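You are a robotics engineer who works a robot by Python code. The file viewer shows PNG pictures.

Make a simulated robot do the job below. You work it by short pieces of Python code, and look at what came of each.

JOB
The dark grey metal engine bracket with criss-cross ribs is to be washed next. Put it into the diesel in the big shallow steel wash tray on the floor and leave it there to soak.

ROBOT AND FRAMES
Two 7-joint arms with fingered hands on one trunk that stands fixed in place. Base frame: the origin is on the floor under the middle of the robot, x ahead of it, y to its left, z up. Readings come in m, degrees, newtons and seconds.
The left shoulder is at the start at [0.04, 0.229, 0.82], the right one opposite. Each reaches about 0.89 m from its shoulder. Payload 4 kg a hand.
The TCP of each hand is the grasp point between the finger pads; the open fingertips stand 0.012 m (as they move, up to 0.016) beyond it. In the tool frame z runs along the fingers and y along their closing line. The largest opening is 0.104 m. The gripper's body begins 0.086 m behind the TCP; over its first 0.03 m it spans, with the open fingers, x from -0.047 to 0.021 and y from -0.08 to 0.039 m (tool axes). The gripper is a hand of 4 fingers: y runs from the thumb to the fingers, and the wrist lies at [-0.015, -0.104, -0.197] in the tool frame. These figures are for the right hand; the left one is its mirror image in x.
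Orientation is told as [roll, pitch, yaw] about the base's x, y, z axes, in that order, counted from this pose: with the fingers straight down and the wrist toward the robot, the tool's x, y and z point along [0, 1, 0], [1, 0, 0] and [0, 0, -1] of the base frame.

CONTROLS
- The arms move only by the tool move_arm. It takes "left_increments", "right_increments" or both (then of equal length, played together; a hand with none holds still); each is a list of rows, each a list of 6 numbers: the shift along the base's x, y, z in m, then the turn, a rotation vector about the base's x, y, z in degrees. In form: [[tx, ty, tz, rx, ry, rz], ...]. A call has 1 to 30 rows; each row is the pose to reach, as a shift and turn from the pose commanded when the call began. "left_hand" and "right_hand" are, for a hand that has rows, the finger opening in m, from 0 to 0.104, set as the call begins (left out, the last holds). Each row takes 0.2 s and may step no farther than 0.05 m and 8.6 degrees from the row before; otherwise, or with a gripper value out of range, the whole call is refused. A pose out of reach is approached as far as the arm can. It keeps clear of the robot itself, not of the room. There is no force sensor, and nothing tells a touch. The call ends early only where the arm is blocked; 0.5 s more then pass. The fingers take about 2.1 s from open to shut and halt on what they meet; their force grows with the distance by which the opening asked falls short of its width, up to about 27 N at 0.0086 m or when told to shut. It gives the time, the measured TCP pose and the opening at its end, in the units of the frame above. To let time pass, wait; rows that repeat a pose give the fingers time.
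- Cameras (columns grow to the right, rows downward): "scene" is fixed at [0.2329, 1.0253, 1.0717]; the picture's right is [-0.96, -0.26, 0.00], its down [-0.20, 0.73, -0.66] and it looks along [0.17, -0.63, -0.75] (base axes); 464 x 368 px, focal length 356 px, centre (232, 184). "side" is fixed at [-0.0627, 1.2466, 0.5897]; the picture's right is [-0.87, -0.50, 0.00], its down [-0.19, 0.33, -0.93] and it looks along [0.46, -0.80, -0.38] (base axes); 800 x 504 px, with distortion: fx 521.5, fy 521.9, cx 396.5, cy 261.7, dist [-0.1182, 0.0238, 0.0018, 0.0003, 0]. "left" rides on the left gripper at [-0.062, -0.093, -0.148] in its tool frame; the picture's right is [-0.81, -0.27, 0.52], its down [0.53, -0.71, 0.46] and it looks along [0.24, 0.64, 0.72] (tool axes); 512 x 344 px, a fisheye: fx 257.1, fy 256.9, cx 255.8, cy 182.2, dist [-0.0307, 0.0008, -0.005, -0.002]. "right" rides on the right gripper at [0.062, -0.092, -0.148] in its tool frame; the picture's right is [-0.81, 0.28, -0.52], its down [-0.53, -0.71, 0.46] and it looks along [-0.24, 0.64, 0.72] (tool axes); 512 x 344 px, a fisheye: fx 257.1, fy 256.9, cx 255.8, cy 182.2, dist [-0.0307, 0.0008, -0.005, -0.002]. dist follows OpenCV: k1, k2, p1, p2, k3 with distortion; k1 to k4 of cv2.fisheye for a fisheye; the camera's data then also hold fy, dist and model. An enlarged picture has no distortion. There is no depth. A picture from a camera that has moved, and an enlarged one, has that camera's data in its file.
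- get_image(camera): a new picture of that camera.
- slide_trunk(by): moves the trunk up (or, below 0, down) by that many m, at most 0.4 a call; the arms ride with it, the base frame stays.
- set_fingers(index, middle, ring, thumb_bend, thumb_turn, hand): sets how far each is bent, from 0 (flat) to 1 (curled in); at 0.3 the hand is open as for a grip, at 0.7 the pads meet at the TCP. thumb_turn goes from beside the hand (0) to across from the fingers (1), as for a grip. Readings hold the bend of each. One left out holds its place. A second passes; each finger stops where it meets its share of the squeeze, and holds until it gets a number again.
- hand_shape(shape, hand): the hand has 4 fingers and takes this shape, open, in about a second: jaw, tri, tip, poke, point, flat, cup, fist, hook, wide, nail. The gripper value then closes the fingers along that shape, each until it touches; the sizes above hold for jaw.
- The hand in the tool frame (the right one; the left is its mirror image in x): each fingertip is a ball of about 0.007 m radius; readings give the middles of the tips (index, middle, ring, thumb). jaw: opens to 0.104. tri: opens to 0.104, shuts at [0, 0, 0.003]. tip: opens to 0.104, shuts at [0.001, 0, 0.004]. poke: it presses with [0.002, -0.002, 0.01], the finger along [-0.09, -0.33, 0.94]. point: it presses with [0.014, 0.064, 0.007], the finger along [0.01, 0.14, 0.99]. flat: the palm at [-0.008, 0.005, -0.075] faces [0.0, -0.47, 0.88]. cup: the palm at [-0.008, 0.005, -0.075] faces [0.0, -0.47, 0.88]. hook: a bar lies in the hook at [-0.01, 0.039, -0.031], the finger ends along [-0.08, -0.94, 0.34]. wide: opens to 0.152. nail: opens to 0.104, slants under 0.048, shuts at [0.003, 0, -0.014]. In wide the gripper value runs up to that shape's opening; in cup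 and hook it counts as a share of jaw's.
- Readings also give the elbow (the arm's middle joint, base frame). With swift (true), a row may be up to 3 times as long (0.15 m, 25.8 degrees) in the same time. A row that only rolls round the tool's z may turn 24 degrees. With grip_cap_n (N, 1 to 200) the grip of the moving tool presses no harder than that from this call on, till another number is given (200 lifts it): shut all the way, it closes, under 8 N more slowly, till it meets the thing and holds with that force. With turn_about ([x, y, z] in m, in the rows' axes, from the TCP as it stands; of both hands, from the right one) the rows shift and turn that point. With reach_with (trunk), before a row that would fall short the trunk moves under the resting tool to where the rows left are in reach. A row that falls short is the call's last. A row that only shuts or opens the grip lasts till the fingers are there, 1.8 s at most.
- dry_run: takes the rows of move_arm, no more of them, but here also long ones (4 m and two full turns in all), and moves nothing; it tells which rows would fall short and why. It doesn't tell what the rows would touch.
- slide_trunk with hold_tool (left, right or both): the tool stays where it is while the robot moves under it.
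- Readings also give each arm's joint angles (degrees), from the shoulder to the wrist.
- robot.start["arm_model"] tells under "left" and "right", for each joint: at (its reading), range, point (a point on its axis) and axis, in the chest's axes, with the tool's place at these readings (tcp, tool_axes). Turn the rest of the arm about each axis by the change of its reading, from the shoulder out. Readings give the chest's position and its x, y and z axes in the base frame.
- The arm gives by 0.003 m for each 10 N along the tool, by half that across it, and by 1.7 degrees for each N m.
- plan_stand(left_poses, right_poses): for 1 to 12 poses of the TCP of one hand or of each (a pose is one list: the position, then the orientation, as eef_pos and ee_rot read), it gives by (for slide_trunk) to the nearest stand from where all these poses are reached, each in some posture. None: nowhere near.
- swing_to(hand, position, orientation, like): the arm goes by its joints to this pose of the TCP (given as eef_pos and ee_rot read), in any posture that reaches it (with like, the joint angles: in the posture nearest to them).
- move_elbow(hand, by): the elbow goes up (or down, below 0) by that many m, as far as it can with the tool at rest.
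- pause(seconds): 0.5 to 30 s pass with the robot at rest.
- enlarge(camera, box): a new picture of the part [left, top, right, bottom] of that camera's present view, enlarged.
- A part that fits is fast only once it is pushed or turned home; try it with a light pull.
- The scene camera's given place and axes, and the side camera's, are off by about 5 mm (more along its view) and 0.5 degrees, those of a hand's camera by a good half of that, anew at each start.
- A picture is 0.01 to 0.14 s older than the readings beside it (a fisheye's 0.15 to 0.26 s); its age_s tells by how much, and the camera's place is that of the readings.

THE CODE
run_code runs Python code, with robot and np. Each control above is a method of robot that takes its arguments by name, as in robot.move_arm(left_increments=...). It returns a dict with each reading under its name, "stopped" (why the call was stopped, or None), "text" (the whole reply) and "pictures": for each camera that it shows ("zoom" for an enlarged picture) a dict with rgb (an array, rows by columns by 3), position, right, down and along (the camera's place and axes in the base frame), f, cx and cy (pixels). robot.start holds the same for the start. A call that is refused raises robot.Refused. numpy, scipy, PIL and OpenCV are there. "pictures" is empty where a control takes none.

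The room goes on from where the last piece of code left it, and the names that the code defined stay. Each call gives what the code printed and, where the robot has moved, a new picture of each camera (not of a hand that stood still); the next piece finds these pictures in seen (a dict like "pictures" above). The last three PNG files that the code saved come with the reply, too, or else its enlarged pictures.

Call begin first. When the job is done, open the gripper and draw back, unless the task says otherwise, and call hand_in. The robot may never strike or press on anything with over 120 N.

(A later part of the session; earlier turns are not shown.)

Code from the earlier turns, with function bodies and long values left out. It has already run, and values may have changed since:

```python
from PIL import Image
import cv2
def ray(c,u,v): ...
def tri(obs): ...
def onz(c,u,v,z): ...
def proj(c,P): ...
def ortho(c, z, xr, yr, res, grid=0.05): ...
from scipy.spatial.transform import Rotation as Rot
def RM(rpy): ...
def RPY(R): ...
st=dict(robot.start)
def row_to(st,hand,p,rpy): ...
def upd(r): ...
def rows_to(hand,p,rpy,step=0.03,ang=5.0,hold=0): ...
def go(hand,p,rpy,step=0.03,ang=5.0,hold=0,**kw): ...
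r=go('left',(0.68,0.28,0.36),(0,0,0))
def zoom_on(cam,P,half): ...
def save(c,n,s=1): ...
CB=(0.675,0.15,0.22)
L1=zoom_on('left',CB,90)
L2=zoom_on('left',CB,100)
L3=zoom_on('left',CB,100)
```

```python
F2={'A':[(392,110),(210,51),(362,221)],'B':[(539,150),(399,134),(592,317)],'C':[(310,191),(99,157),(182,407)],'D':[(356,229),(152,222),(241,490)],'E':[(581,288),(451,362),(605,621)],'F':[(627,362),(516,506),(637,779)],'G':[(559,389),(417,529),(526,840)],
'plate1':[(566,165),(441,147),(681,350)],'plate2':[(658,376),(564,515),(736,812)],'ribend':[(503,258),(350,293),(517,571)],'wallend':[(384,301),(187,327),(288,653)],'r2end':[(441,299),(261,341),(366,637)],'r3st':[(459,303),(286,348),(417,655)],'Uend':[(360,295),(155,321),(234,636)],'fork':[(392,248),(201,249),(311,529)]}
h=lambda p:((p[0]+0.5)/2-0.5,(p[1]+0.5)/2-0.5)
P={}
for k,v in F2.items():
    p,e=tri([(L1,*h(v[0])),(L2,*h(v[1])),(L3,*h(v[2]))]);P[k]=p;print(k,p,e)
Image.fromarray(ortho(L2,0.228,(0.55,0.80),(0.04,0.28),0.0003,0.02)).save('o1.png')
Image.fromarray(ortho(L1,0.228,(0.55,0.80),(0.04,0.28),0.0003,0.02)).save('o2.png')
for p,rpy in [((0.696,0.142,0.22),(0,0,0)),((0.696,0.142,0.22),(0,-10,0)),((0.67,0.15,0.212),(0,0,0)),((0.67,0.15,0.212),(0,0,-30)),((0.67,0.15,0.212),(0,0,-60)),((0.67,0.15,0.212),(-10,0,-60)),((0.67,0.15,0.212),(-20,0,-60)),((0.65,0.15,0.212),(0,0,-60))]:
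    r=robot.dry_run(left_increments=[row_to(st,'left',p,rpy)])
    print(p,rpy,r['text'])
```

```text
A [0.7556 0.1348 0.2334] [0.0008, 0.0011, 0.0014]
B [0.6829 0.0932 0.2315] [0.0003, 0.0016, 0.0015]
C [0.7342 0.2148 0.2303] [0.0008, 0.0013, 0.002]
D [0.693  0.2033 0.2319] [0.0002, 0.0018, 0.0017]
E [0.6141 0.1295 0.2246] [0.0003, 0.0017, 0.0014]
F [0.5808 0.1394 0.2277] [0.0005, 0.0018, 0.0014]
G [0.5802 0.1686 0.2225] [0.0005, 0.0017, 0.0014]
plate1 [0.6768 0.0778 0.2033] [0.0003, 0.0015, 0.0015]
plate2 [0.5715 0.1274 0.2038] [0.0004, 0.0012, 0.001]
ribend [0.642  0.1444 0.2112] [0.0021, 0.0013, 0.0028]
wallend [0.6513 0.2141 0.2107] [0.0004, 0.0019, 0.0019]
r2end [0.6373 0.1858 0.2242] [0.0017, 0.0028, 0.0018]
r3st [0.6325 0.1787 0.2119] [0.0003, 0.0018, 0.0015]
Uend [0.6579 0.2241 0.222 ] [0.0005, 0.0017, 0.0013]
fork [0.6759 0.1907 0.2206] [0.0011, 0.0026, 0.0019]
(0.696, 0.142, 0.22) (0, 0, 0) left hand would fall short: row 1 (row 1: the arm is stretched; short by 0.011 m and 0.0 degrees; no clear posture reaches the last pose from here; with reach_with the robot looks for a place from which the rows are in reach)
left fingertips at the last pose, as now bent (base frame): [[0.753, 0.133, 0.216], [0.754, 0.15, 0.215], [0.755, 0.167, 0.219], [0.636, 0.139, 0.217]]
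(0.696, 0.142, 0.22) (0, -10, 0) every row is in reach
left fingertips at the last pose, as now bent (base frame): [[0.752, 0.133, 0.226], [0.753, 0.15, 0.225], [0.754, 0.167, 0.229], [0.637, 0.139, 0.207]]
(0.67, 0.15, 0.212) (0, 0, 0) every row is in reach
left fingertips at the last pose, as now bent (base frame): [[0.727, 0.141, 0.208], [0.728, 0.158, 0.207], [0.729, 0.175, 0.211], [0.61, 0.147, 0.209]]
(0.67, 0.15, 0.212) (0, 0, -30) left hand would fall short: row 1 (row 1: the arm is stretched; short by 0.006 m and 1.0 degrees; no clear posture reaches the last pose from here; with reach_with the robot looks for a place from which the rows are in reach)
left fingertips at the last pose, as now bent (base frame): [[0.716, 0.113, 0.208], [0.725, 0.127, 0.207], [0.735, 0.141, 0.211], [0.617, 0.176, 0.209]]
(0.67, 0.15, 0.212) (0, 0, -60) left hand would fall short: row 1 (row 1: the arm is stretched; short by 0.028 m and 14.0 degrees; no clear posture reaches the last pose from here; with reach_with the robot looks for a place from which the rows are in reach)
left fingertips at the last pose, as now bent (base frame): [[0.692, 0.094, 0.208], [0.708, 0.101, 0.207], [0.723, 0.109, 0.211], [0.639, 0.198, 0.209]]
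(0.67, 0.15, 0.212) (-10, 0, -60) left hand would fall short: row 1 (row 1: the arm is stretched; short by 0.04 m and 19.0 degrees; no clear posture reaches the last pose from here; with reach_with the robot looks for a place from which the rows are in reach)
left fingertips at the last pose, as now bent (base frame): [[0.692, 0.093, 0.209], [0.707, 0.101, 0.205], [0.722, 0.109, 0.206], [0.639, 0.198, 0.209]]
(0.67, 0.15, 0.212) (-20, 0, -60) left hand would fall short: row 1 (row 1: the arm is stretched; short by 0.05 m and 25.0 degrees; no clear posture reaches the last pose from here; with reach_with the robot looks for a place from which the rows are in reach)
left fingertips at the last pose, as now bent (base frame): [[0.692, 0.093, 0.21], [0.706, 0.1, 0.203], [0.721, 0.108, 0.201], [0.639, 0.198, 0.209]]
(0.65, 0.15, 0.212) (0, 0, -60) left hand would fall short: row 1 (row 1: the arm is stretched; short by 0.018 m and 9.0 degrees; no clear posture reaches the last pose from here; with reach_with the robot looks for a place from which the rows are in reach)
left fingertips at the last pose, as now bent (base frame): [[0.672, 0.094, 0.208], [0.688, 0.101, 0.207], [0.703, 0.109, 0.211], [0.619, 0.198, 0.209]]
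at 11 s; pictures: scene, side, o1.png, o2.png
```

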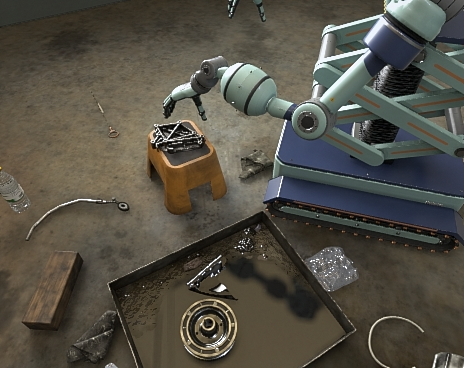

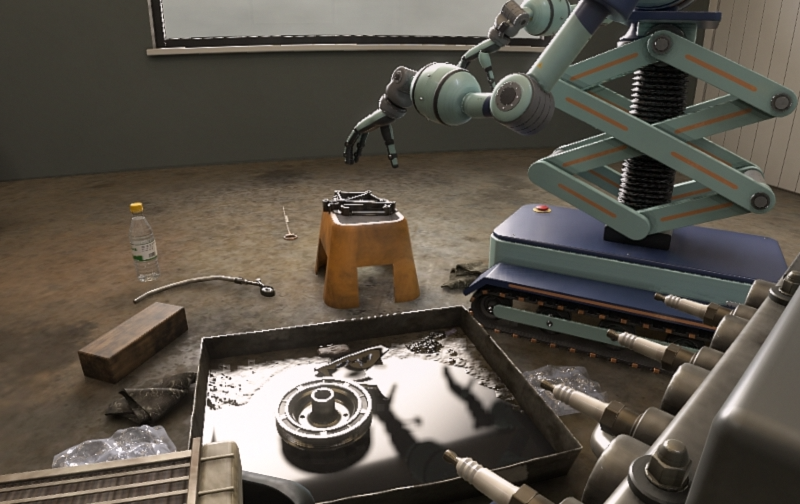

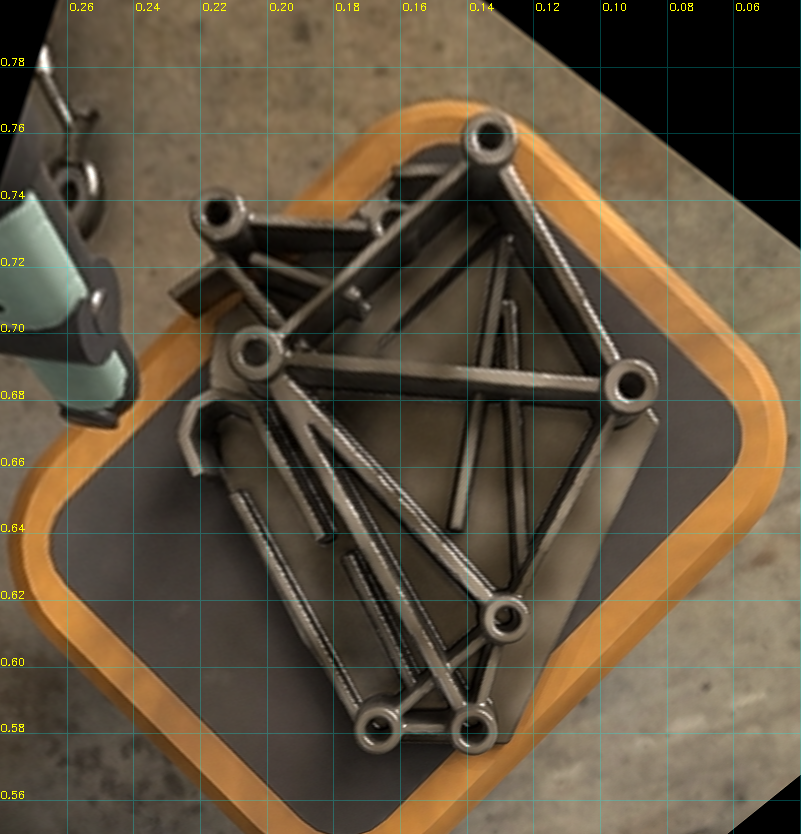

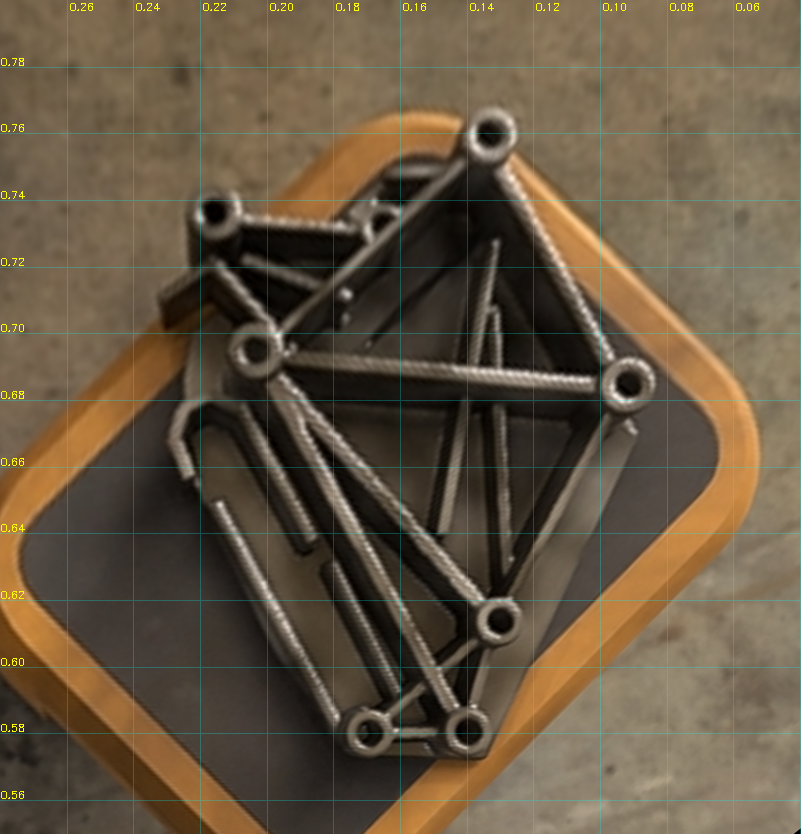

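```python
r=upd(robot.hand_shape(shape='wide',hand='left'));print(st['left_finger_gap'],st['left_fingertips'],st['left_bend'])
for g in (0.13,0.112):
    r=upd(robot.move_arm(left_increments=[[0]*6]*4,left_hand=g));print(g,st['left_finger_gap'],st['left_fingertips'],st['left_bend'],st['left_eef_pos'])
zs=zoom_on('side',(0.63,0.15,0.30),70);save(zs,'a.png')
zc=zoom_on('scene',(0.63,0.15,0.30),55);save(zc,'b.png',2)
```

```text
0.1503 [[-0.0059, 0.0822, -0.0142], [0.0109, 0.0807, -0.0114], [0.0278, 0.0792, -0.0136], [-0.0019, -0.0841, -0.0153]] [0.14, 0.17, 0.16, 0.0, 1.0]
0.13 0.1302 [[-0.0059, 0.0706, -0.0052], [0.0106, 0.0718, -0.0045], [0.0281, 0.0725, -0.008], [-0.0007, -0.0723, -0.0063]] [0.23, 0.23, 0.21, 0.0, 1.0] [0.6217, 0.1616, 0.3324]
0.112 0.1114 [[-0.0063, 0.0619, 0.0], [0.0111, 0.0631, 0.0016], [0.0273, 0.064, -0.0022], [-0.0001, -0.064, 0.0002]] [0.29, 0.28, 0.27, 0.37, 0.97] [0.6217, 0.1617, 0.3324]
at 16 s; pictures: scene, left, side, a.png, b.png
```

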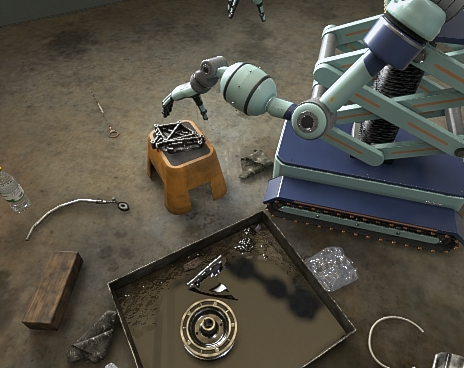

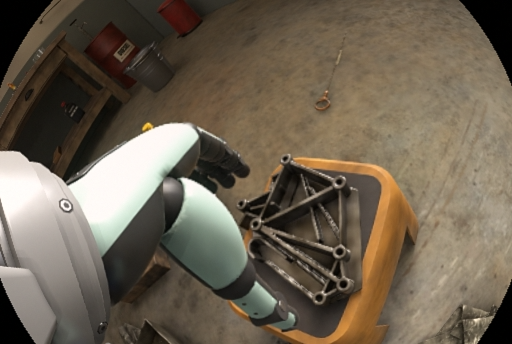

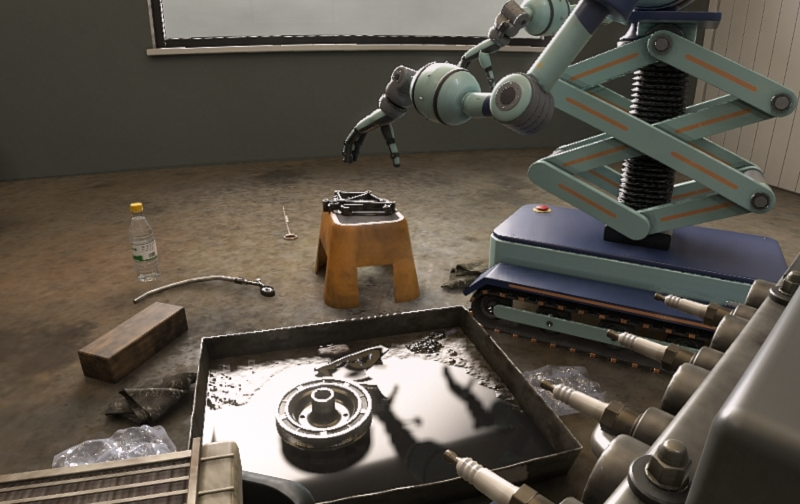

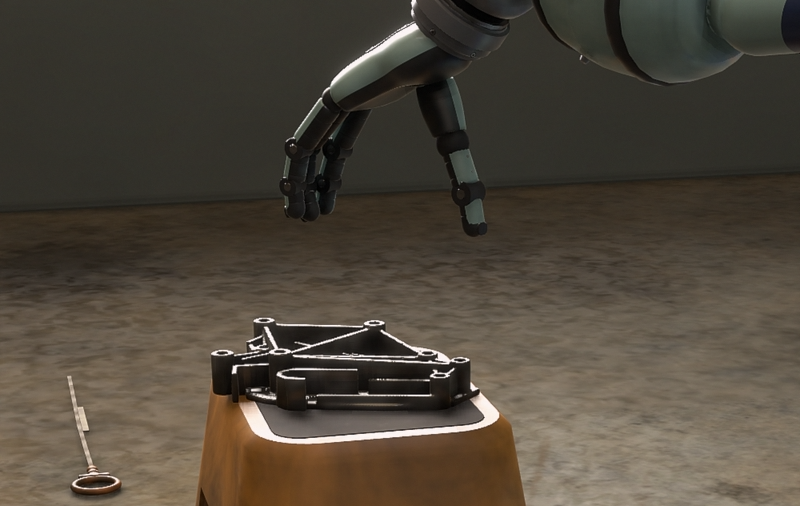

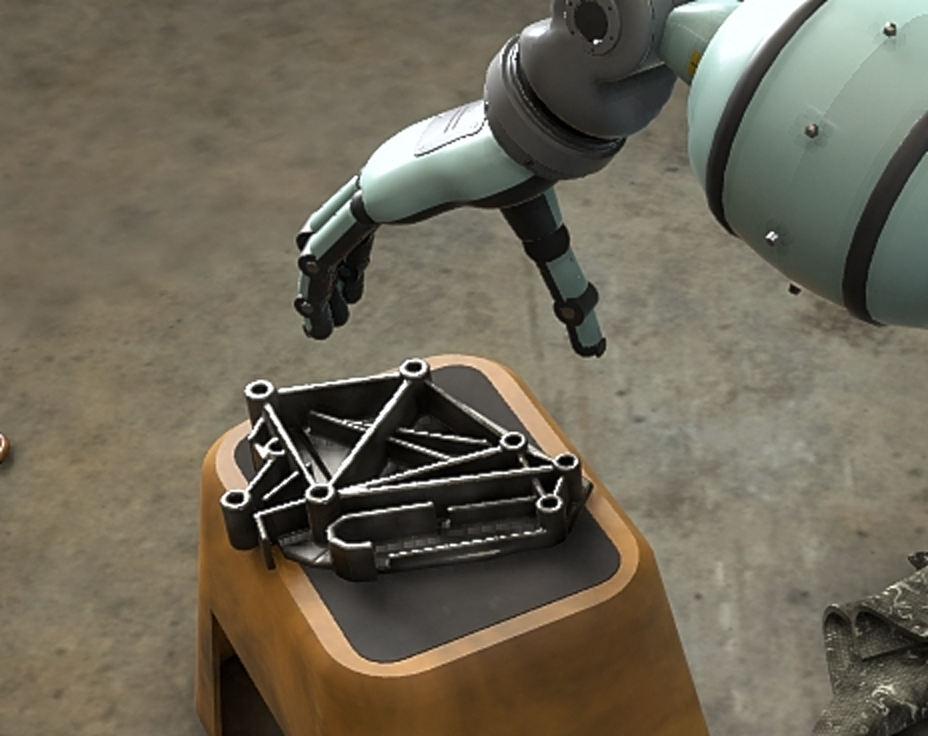

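```python
def tips(hand='left'):
    return np.array(st[hand+'_eef_pos'])+np.array(st[hand+'_fingertips'])@RM(st[hand+'_ee_rot']).T
def mark(c,pts,n,s=2,rad=0.007,extra=None):
    im=cv2.resize(c['rgb'],None,fx=s,fy=s,interpolation=cv2.INTER_CUBIC)
    for p in pts:
        u,v=proj(c,p)[0];d=(p-c['position'])@c['along']
        cv2.circle(im,(int(round((u+.5)*s-.5)),int(round((v+.5)*s-.5))),int(rad/d*c['f']*s),(255,0,0),1)
    for p in (extra if extra is not None else []):
        u,v=proj(c,p)[0];cv2.drawMarker(im,(int(round((u+.5)*s-.5)),int(round((v+.5)*s-.5))),(0,255,0),cv2.MARKER_CROSS,8,1)
    Image.fromarray(im).save(n)
zl=robot.enlarge(camera='left',box=[170,130,380,340])['pictures']['zoom']
T=tips();print(T)
ex=[P[k] for k in 'ABCDEFG']
mark(zl,T,'a.png',2,extra=ex);mark(zs,T,'b.png',1.5,extra=ex);mark(zc,T,'c.png',2,extra=ex)
```

```text
[[0.6836 0.1555 0.3326]
 [0.6848 0.1729 0.3311]
 [0.6856 0.1891 0.3349]
 [0.5577 0.1615 0.332 ]]
at 16 s; pictures: a.png, b.png, c.png
```

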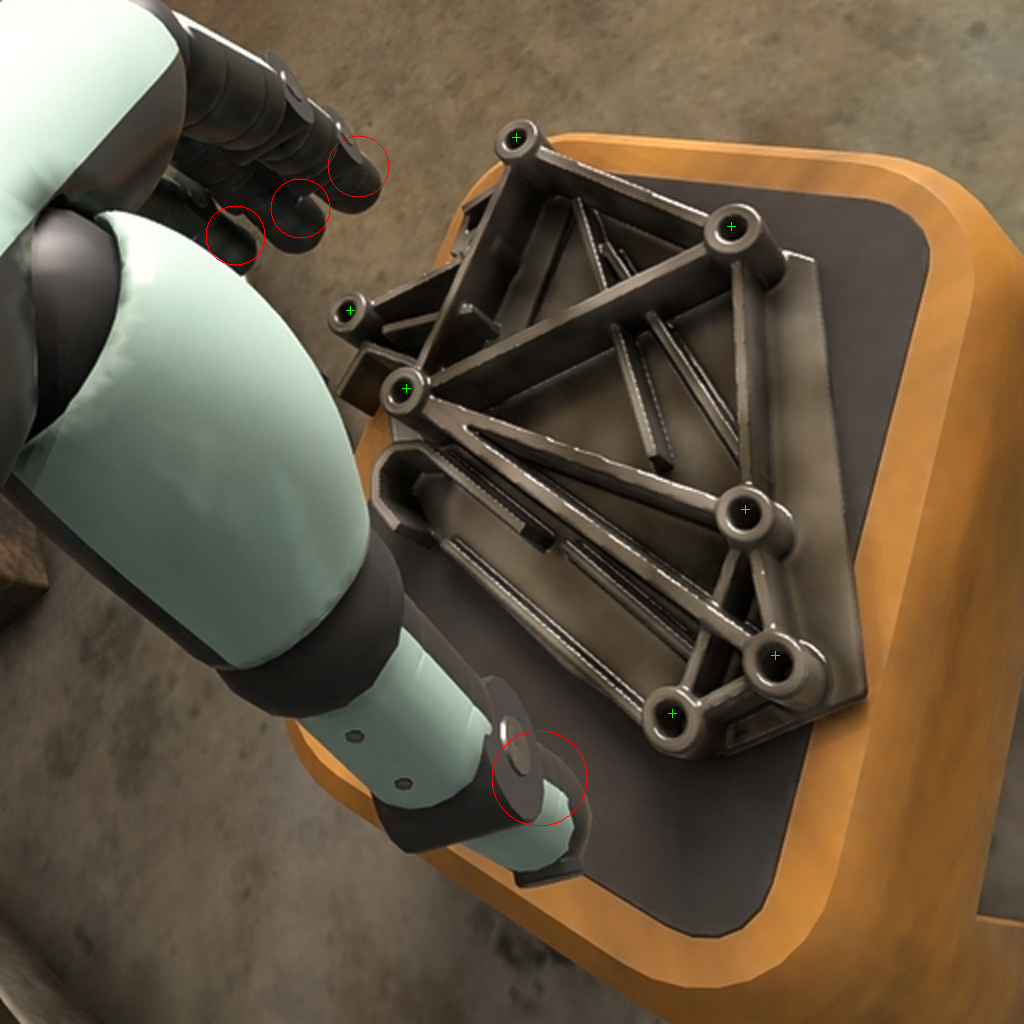

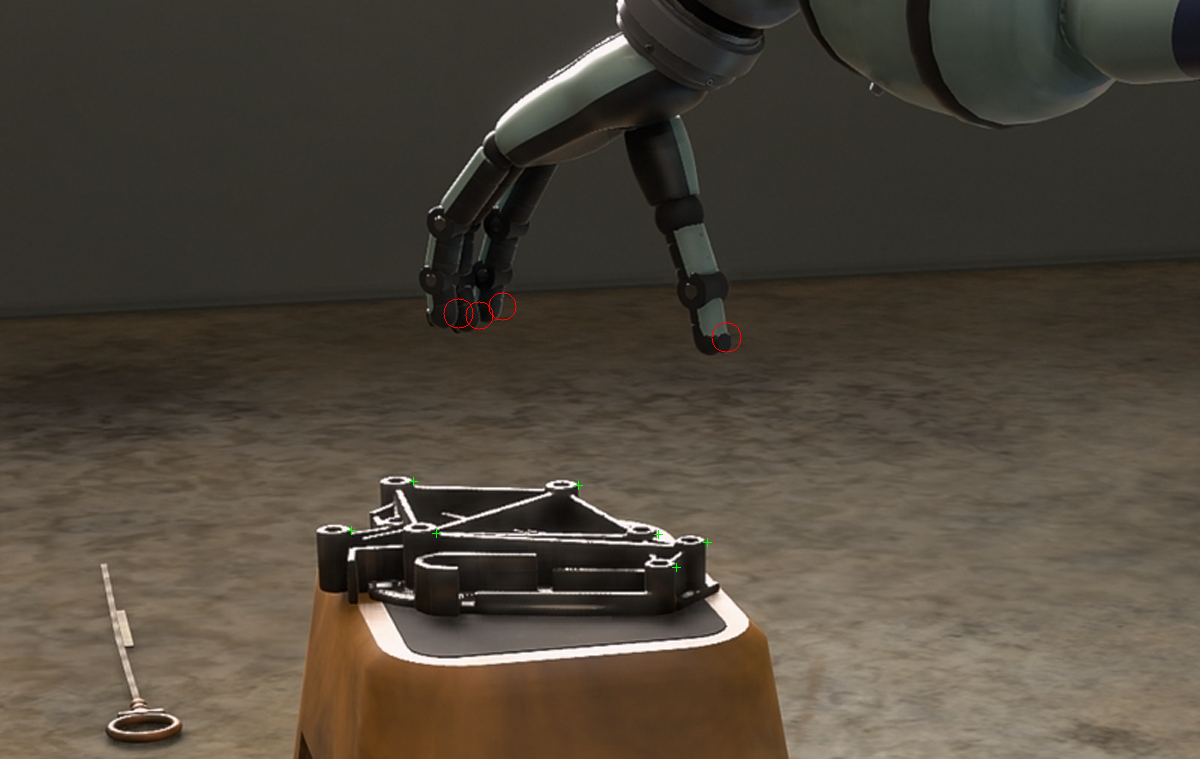

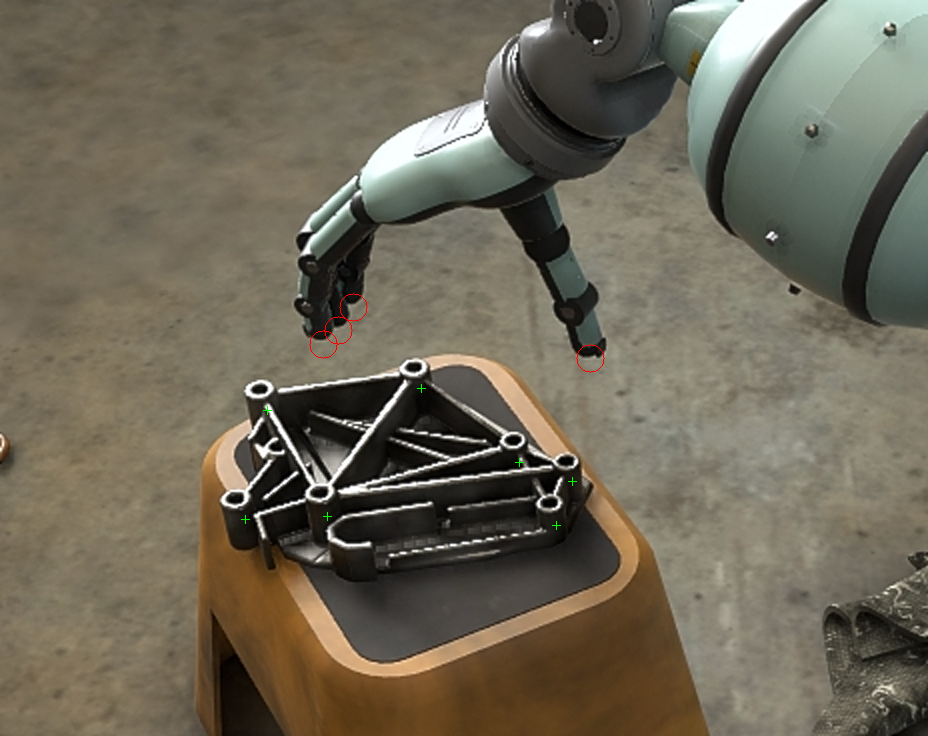

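```python
corr=np.array([0.0025,-0.002,0.001])
for k,v in {'x1far':[(425,140),(253,92),(428,287)],'x2far':[(447,163),(279,124),(457,336)],'post':[(378,192),(189,166),(310,402)]}.items():
    p,e=tri([(L1,*h(v[0])),(L2,*h(v[1])),(L3,*h(v[2]))]);print(k,p+corr,e)
G_RPY=(-3,-2,-8)
r=robot.dry_run(left_increments=[row_to(st,'left',(0.637,0.143,0.219),G_RPY)]);print(r['text'])
go('left',(0.637,0.143,0.25),G_RPY,step=0.02,hold=2,left_hand=0.127)
print(tips())
def look3(P0=(0.645,0.15,0.235),hs=45,hc=40):
    global zl,zs,zc
    zl=robot.enlarge(camera='left',box=[170,130,380,340])['pictures']['zoom'];save(zl,'a.png',2)
    zs=zoom_on('side',P0,hs);save(zs,'b.png',1.3)
    zc=zoom_on('scene',P0,hc);save(zc,'c.png',2)
look3()
```

```text
x1far [0.7339 0.1265 0.218 ] [0.0001, 0.0013, 0.0012]
x2far [0.714 0.126 0.215] [0.0013, 0.0023, 0.0015]
post [0.7137 0.1738 0.226 ] [0.0008, 0.002, 0.0012]
every row is in reach
left fingertips at the last pose, as now bent (base frame): [[0.697, 0.127, 0.218], [0.7, 0.144, 0.215], [0.703, 0.16, 0.218], [0.573, 0.151, 0.214]]
left None [0.6363, 0.142, 0.2438] [-3.2, -1.8, -7.8] 0.126 chest [0.0111, 0.0008, 0.7972]
[[0.7044 0.1268 0.2507]
 [0.7079 0.1433 0.2489]
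 [0.7106 0.1594 0.2511]
 [0.5656 0.152  0.2466]]
at 17 s; pictures: scene, left, side, a.png, b.png, c.png
```

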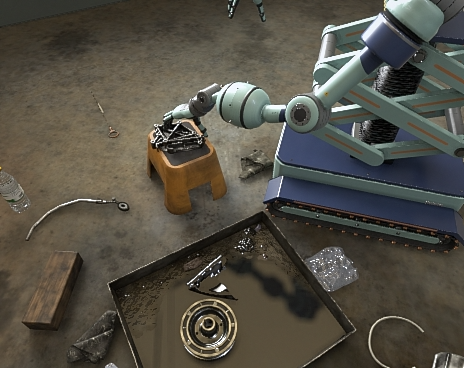

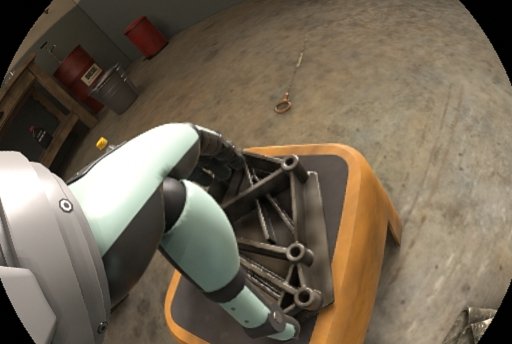

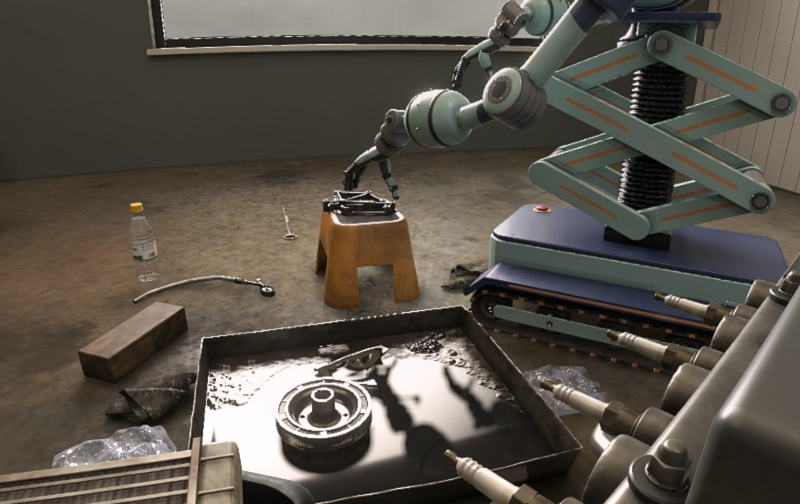

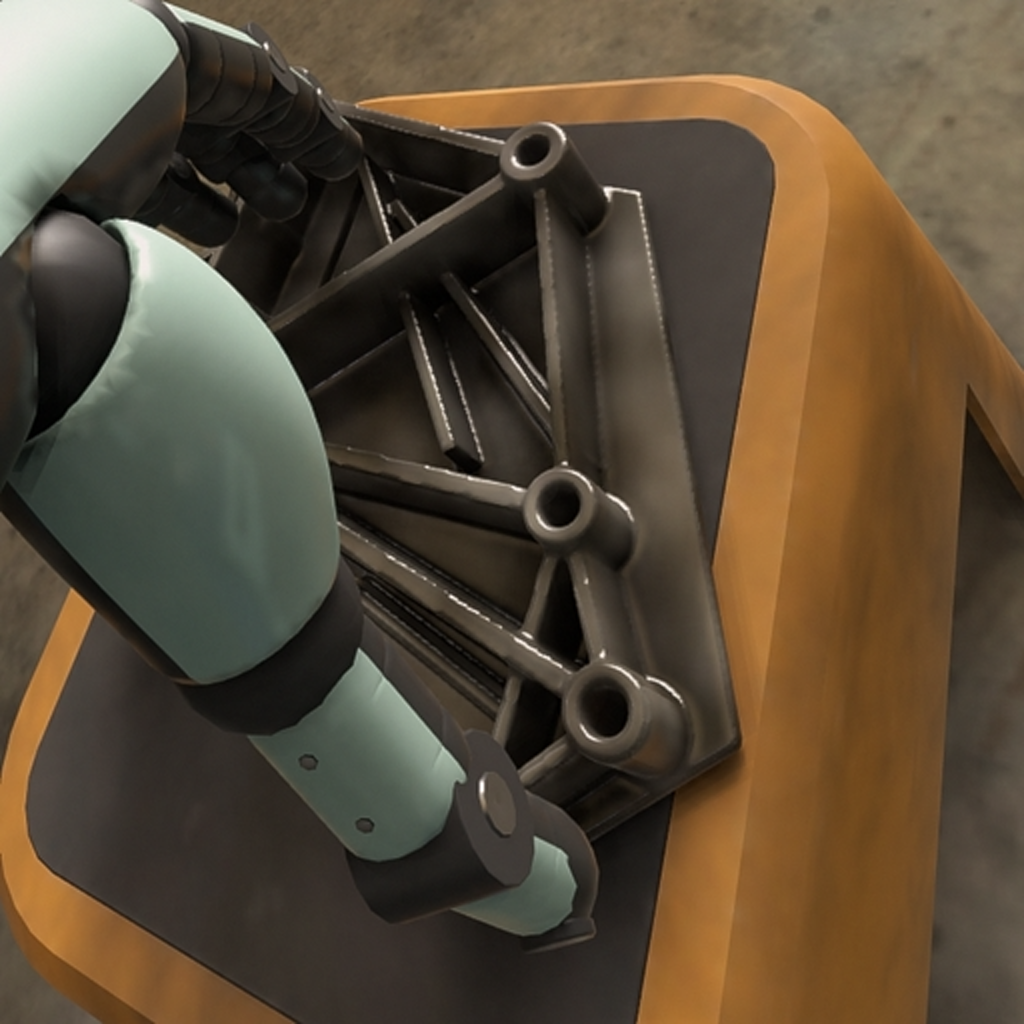

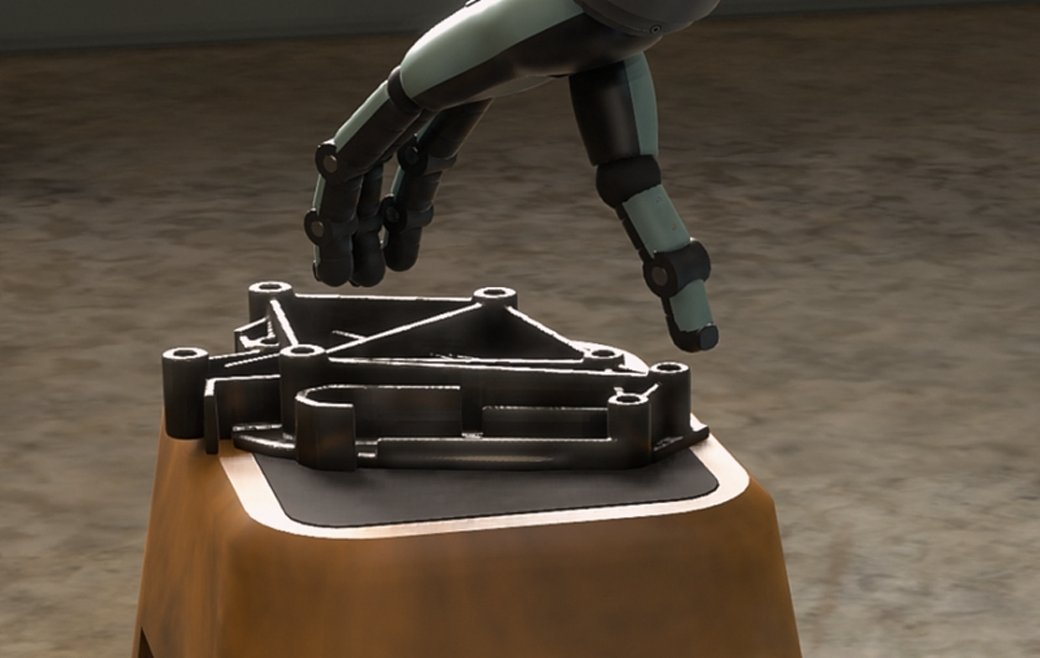

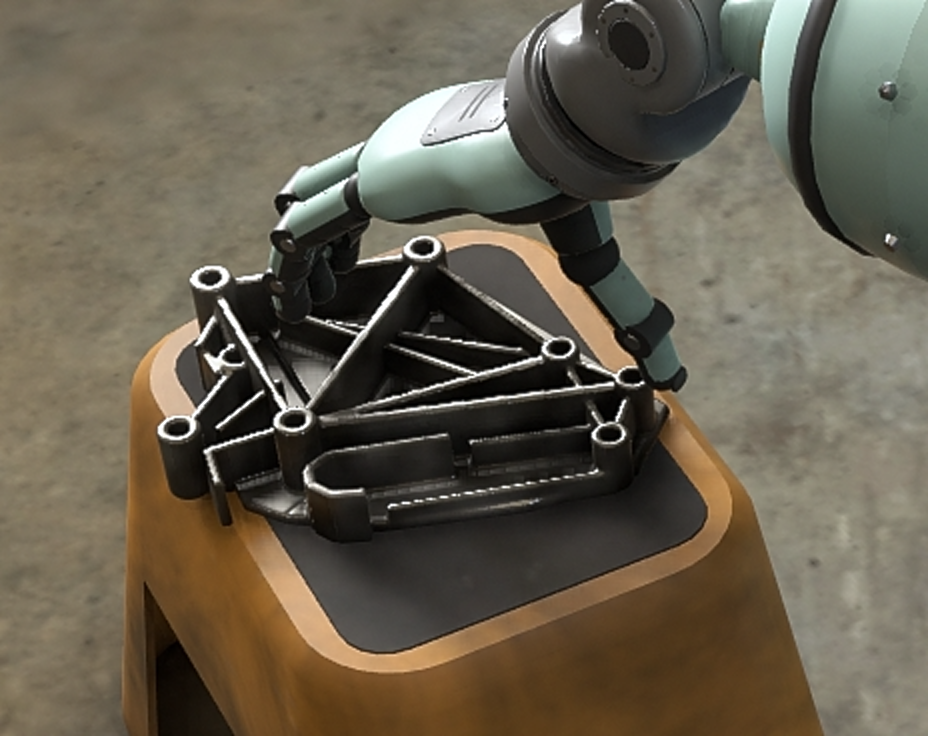

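```python
def rd():
    upd(robot.pause(seconds=0.5));print('rest',st['left_eef_pos'],st['left_ee_rot'],st['left_finger_gap'],st['left_bend'])
rd()
go('left',(0.6365,0.1435,0.224),(-3,-2.5,-8),step=0.005,hold=2)
rd();print(tips());print(st['left_joint angles'])
look3()
```

```text
rest [0.6361, 0.1423, 0.2437] [-3.1, -1.7, -7.9] 0.126 [0.24, 0.24, 0.22, 0.0, 1.0]
left None [0.6366, 0.1424, 0.2268] [-3.2, -2.8, -7.9] 0.126 chest [0.0111, 0.0008, 0.7972]
rest [0.6371, 0.1439, 0.2266] [-3.2, -2.7, -7.9] 0.126 [0.24, 0.24, 0.22, 0.0, 1.0]
[[0.705  0.1286 0.2346]
 [0.7086 0.1451 0.2328]
 [0.7113 0.1612 0.235 ]
 [0.5664 0.154  0.2282]]
[29.7, 10.8, -32.3, 56.8, 15.6, -39.1, 17.8]
at 20 s; pictures: scene, left, side, a.png, b.png, c.png
```

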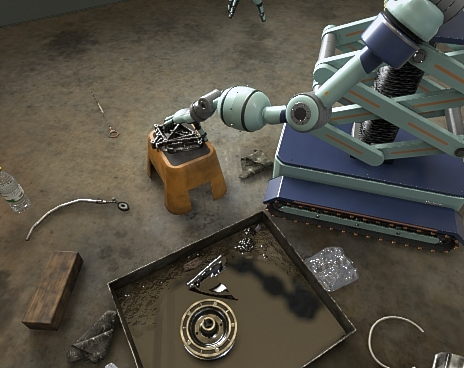

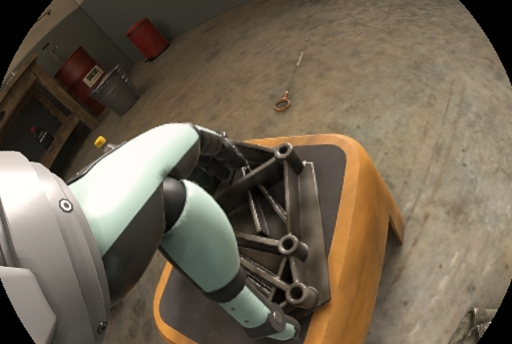

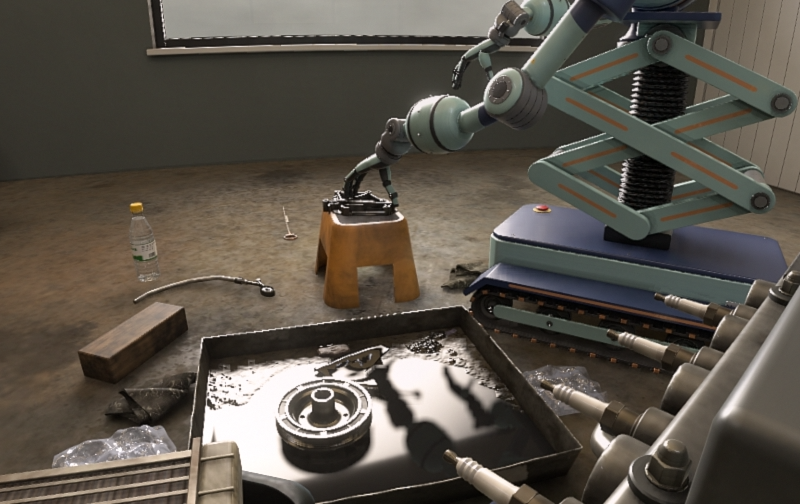

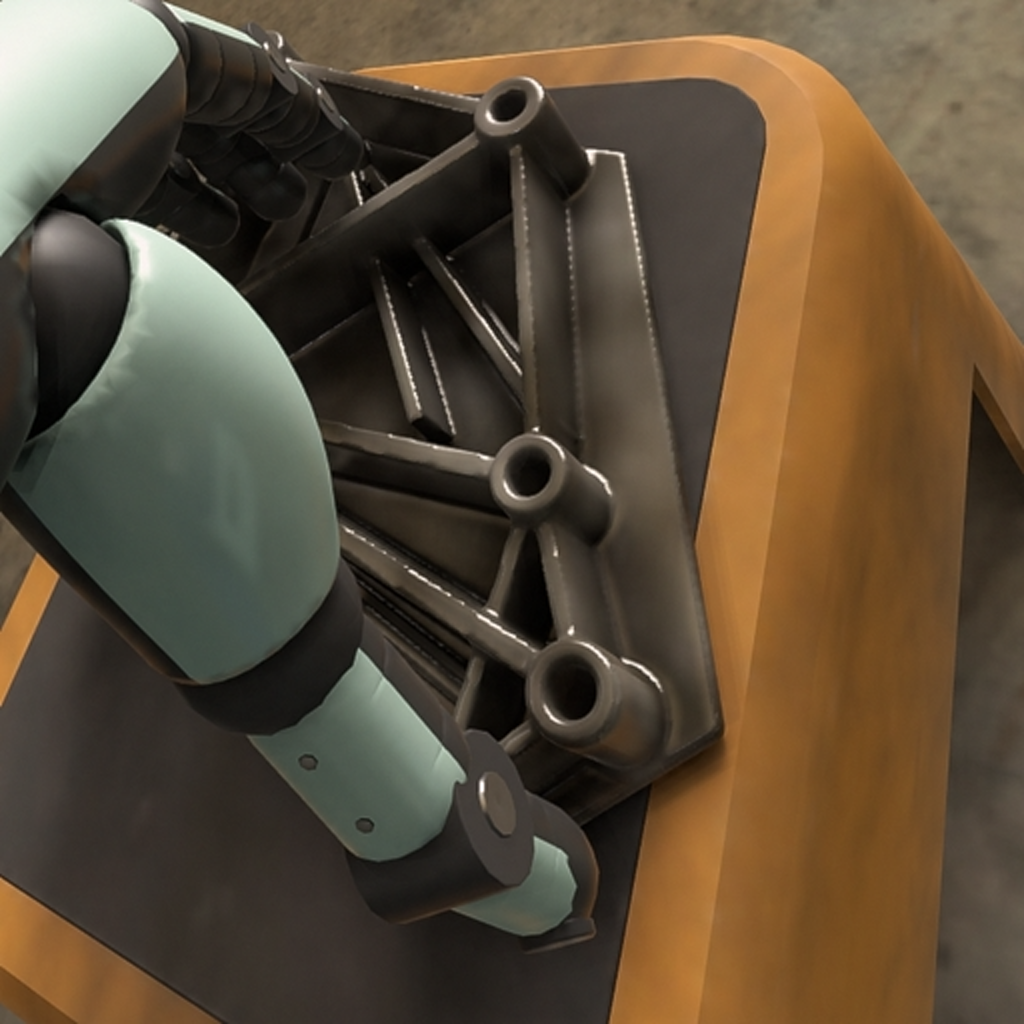

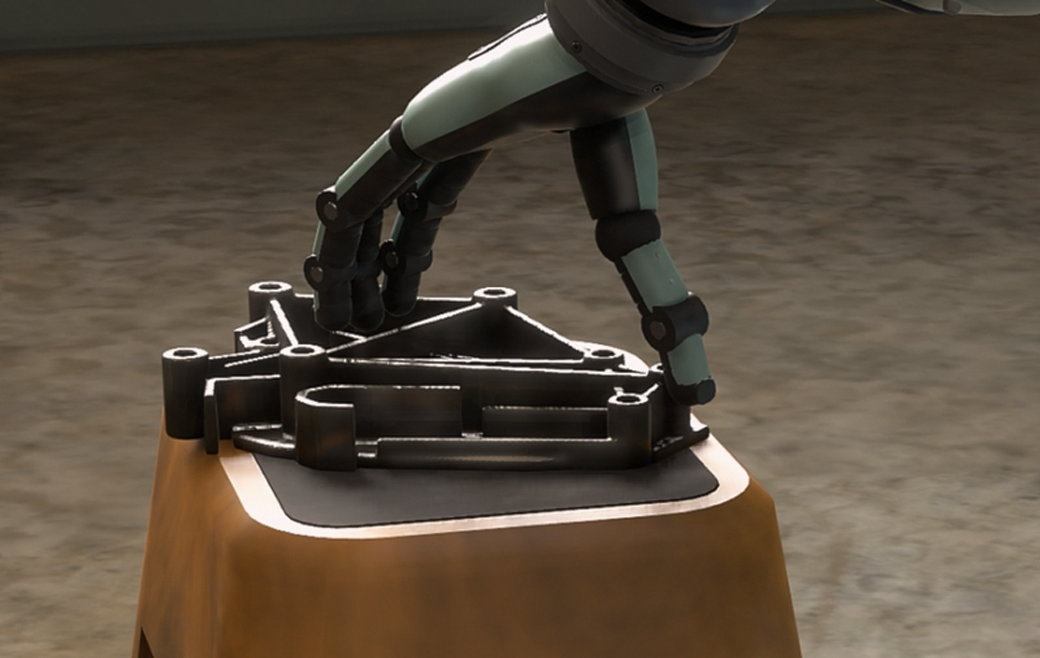

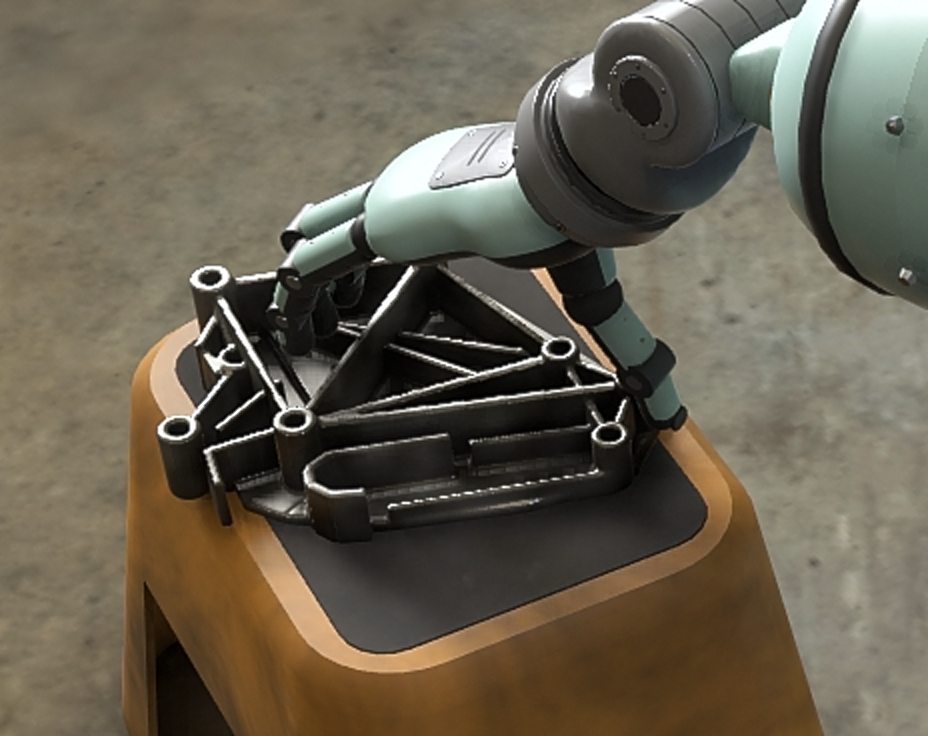

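```python
def rel(d,rv=(0,0,0),n=3,hold=2,**kw):
    r=np.array(list(d)+list(rv),float)
    rows=[list(r*(i+1)/n) for i in range(n)]+[list(r)]*hold
    o=upd(robot.move_arm(left_increments=rows,**kw))
    print(o['stopped'],st['left_eef_pos'],st['left_ee_rot'],st['left_finger_gap'],st['left_bend'])
    return o
rel((-0.0015,-0.001,-0.009),n=4)
rd();print(tips())
look3()
```

```text
None [0.6348, 0.1413, 0.2181] [-3.2, -2.8, -7.9] 0.126 [0.24, 0.24, 0.22, 0.0, 1.0]
rest [0.6348, 0.1412, 0.2181] [-3.2, -2.7, -7.9] 0.126 [0.24, 0.24, 0.22, 0.0, 1.0]
[[0.7027 0.1259 0.2261]
 [0.7063 0.1424 0.2243]
 [0.709  0.1585 0.2265]
 [0.5641 0.1513 0.2197]]
at 22 s; pictures: scene, left, side, a.png, b.png, c.png
```

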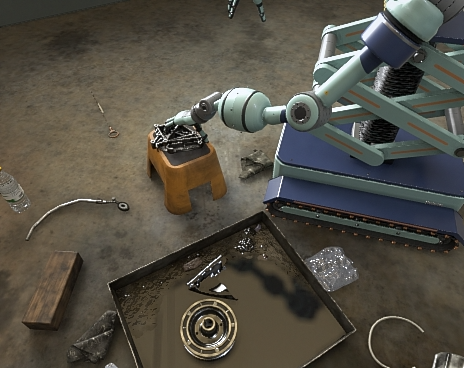

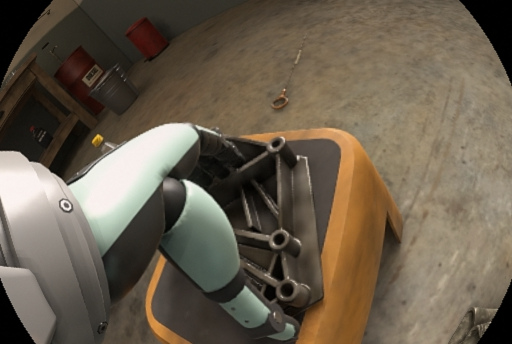

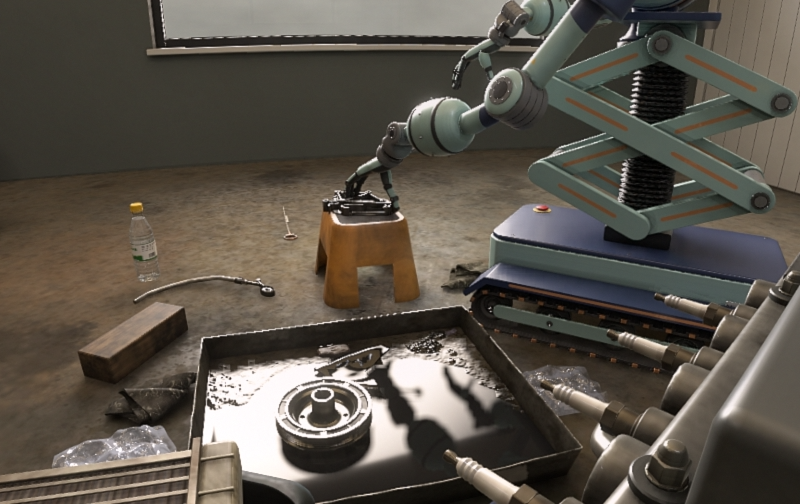

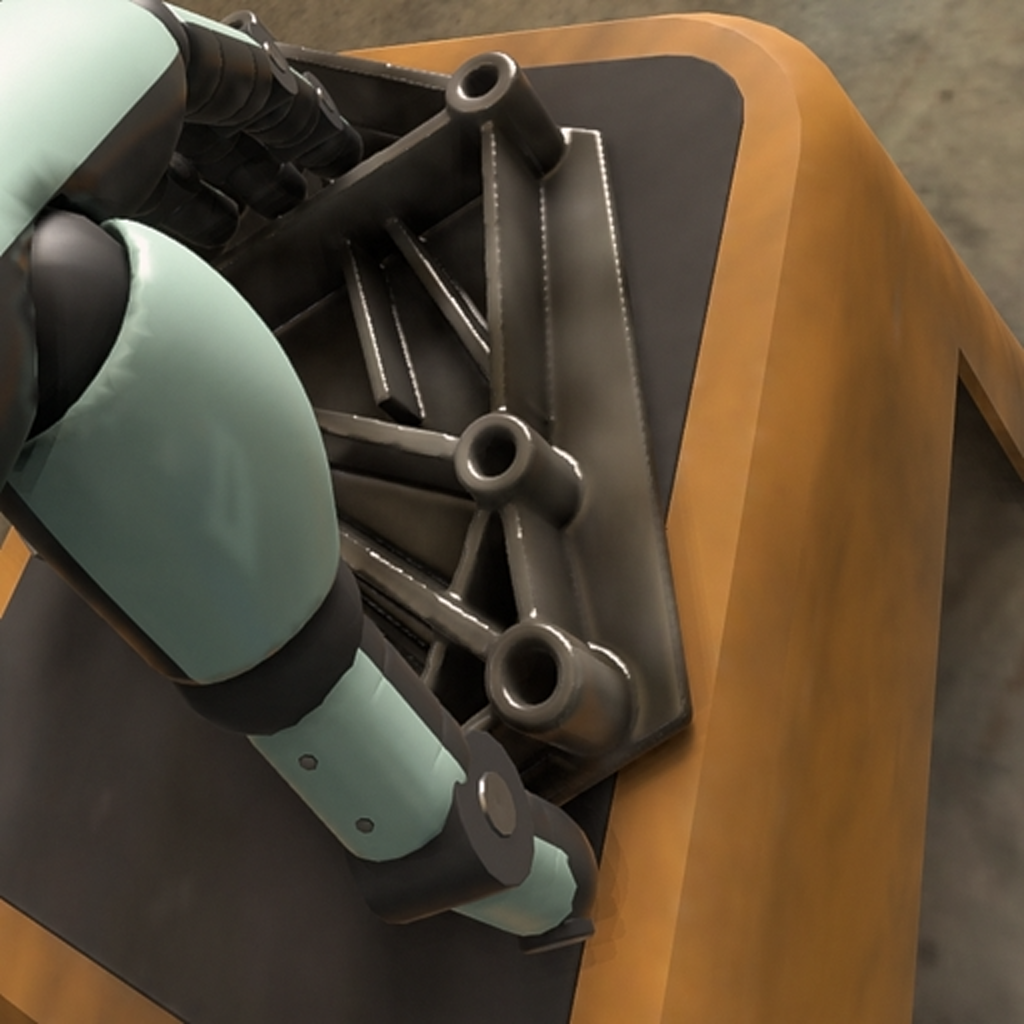

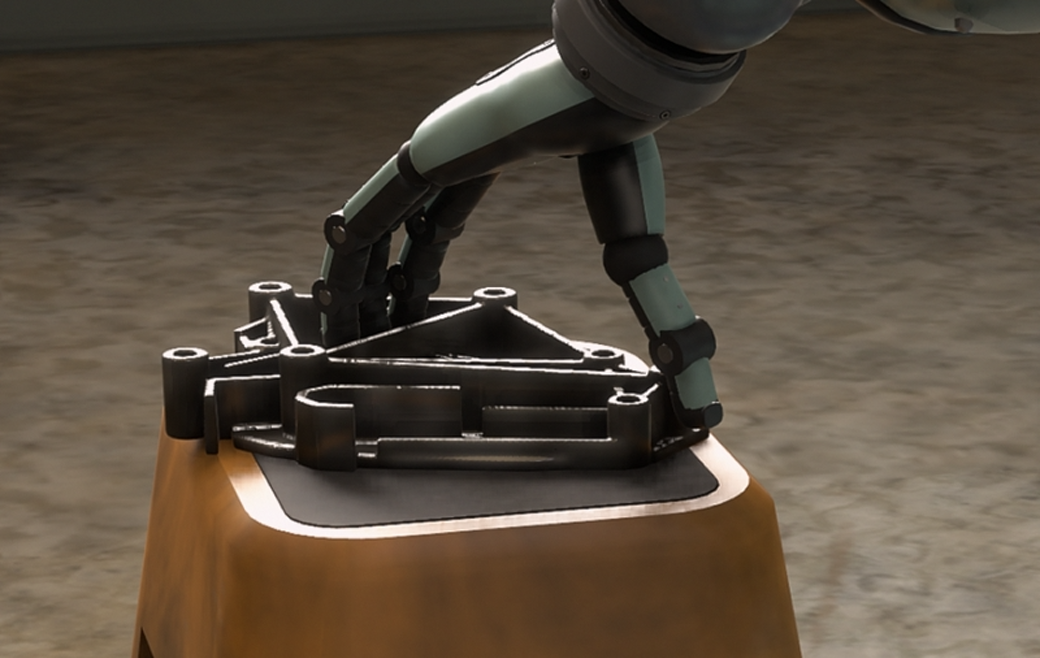

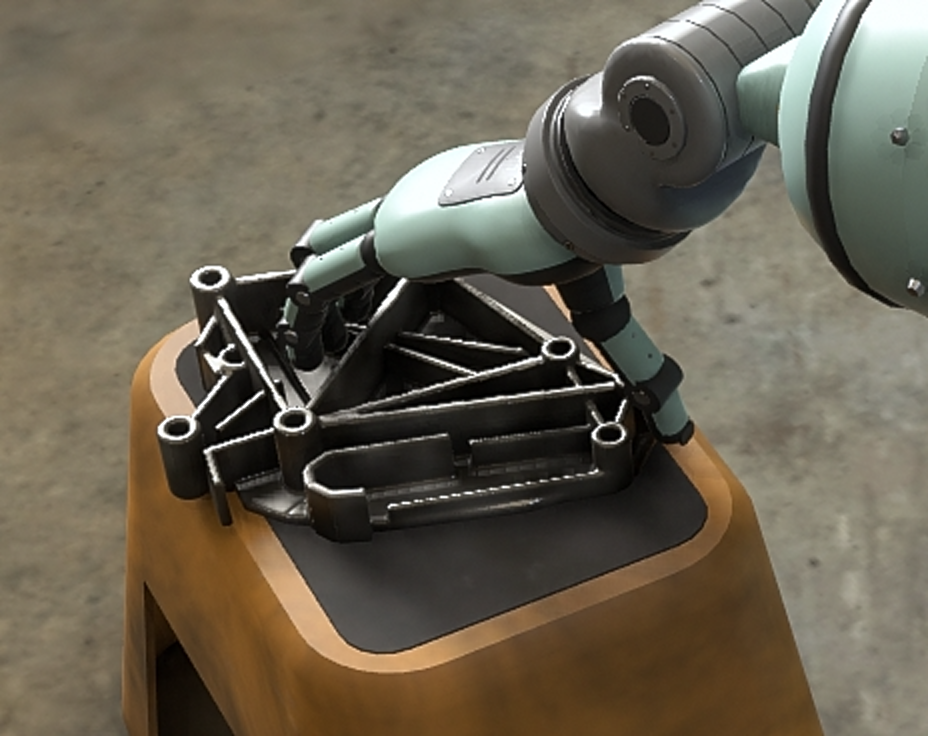

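```python
rel((0,0,-0.001),n=1,hold=7,left_hand=0.0)
rd();print(tips());print(st['left_fingertips']);print(st['text'])
look3()
```

```text
None [0.6352, 0.1412, 0.2185] [-3.2, -2.6, -7.9] 0.1016 [0.31, 0.3, 0.31, 0.35, 0.97]
rest [0.6357, 0.1406, 0.2191] [-3.2, -2.6, -8.0] 0.1022 [0.31, 0.3, 0.31, 0.36, 0.97]
[[0.6951 0.1271 0.2212]
 [0.6959 0.1436 0.2182]
 [0.6978 0.1601 0.2198]
 [0.5804 0.1478 0.2139]]
[[-0.0051, 0.0607, 0.0009], [0.0115, 0.0591, 0.0029], [0.028, 0.0588, 0.0004], [-0.0004, -0.0559, 0.0027]]
t: 24.2
left_eef_pos: [0.6357, 0.1406, 0.2191]
left_ee_rot: [-3.2, -2.6, -8.0]
left_finger_gap: 0.1022
left_shape: wide
left_bend: [0.31, 0.3, 0.31, 0.36, 0.97]
left_fingertips: [[-0.0051, 0.0607, 0.0009], [0.0115, 0.0591, 0.0029], [0.028, 0.0588, 0.0004], [-0.0004, -0.0559, 0.0027]]
left_joint angles: [30.0, 10.2, -32.5, 54.7, 15.7, -37.7, 17.4]
left_elbow: [0.2321, 0.2752, 0.5137]
right_eef_pos: [0.519, -0.2223, 0.4951]
right_ee_rot: [0.1, 0.1, 0.0]
right_finger_gap: 0.1036
right_shape: jaw
right_bend: [0.3, 0.3, 0.3, 0.3, 0.97]
right_fingertips: [[0.0059, 0.0578, 0.0034], [-0.0111, 0.0597, 0.0046], [-0.0281, 0.0588, -0.0003], [0.001, -0.0593, 0.0017]]
right_joint angles: [69.6, 57.7, -83.5, 120.9, -140.1, 70.9, -109.7]
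right_elbow: [0.2394, -0.5048, 0.7258]
trunk travel left (down, up): [0.0, 0.507]
chest position: [0.0109, 0.0007, 0.7972]
chest axes: [[0.9999, 0.0, -0.0132], [0.0, 1.0, 0.0001], [0.0132, -0.0001, 0.9999]]
at 24 s; pictures: scene, left, side, a.png, b.png, c.png
```

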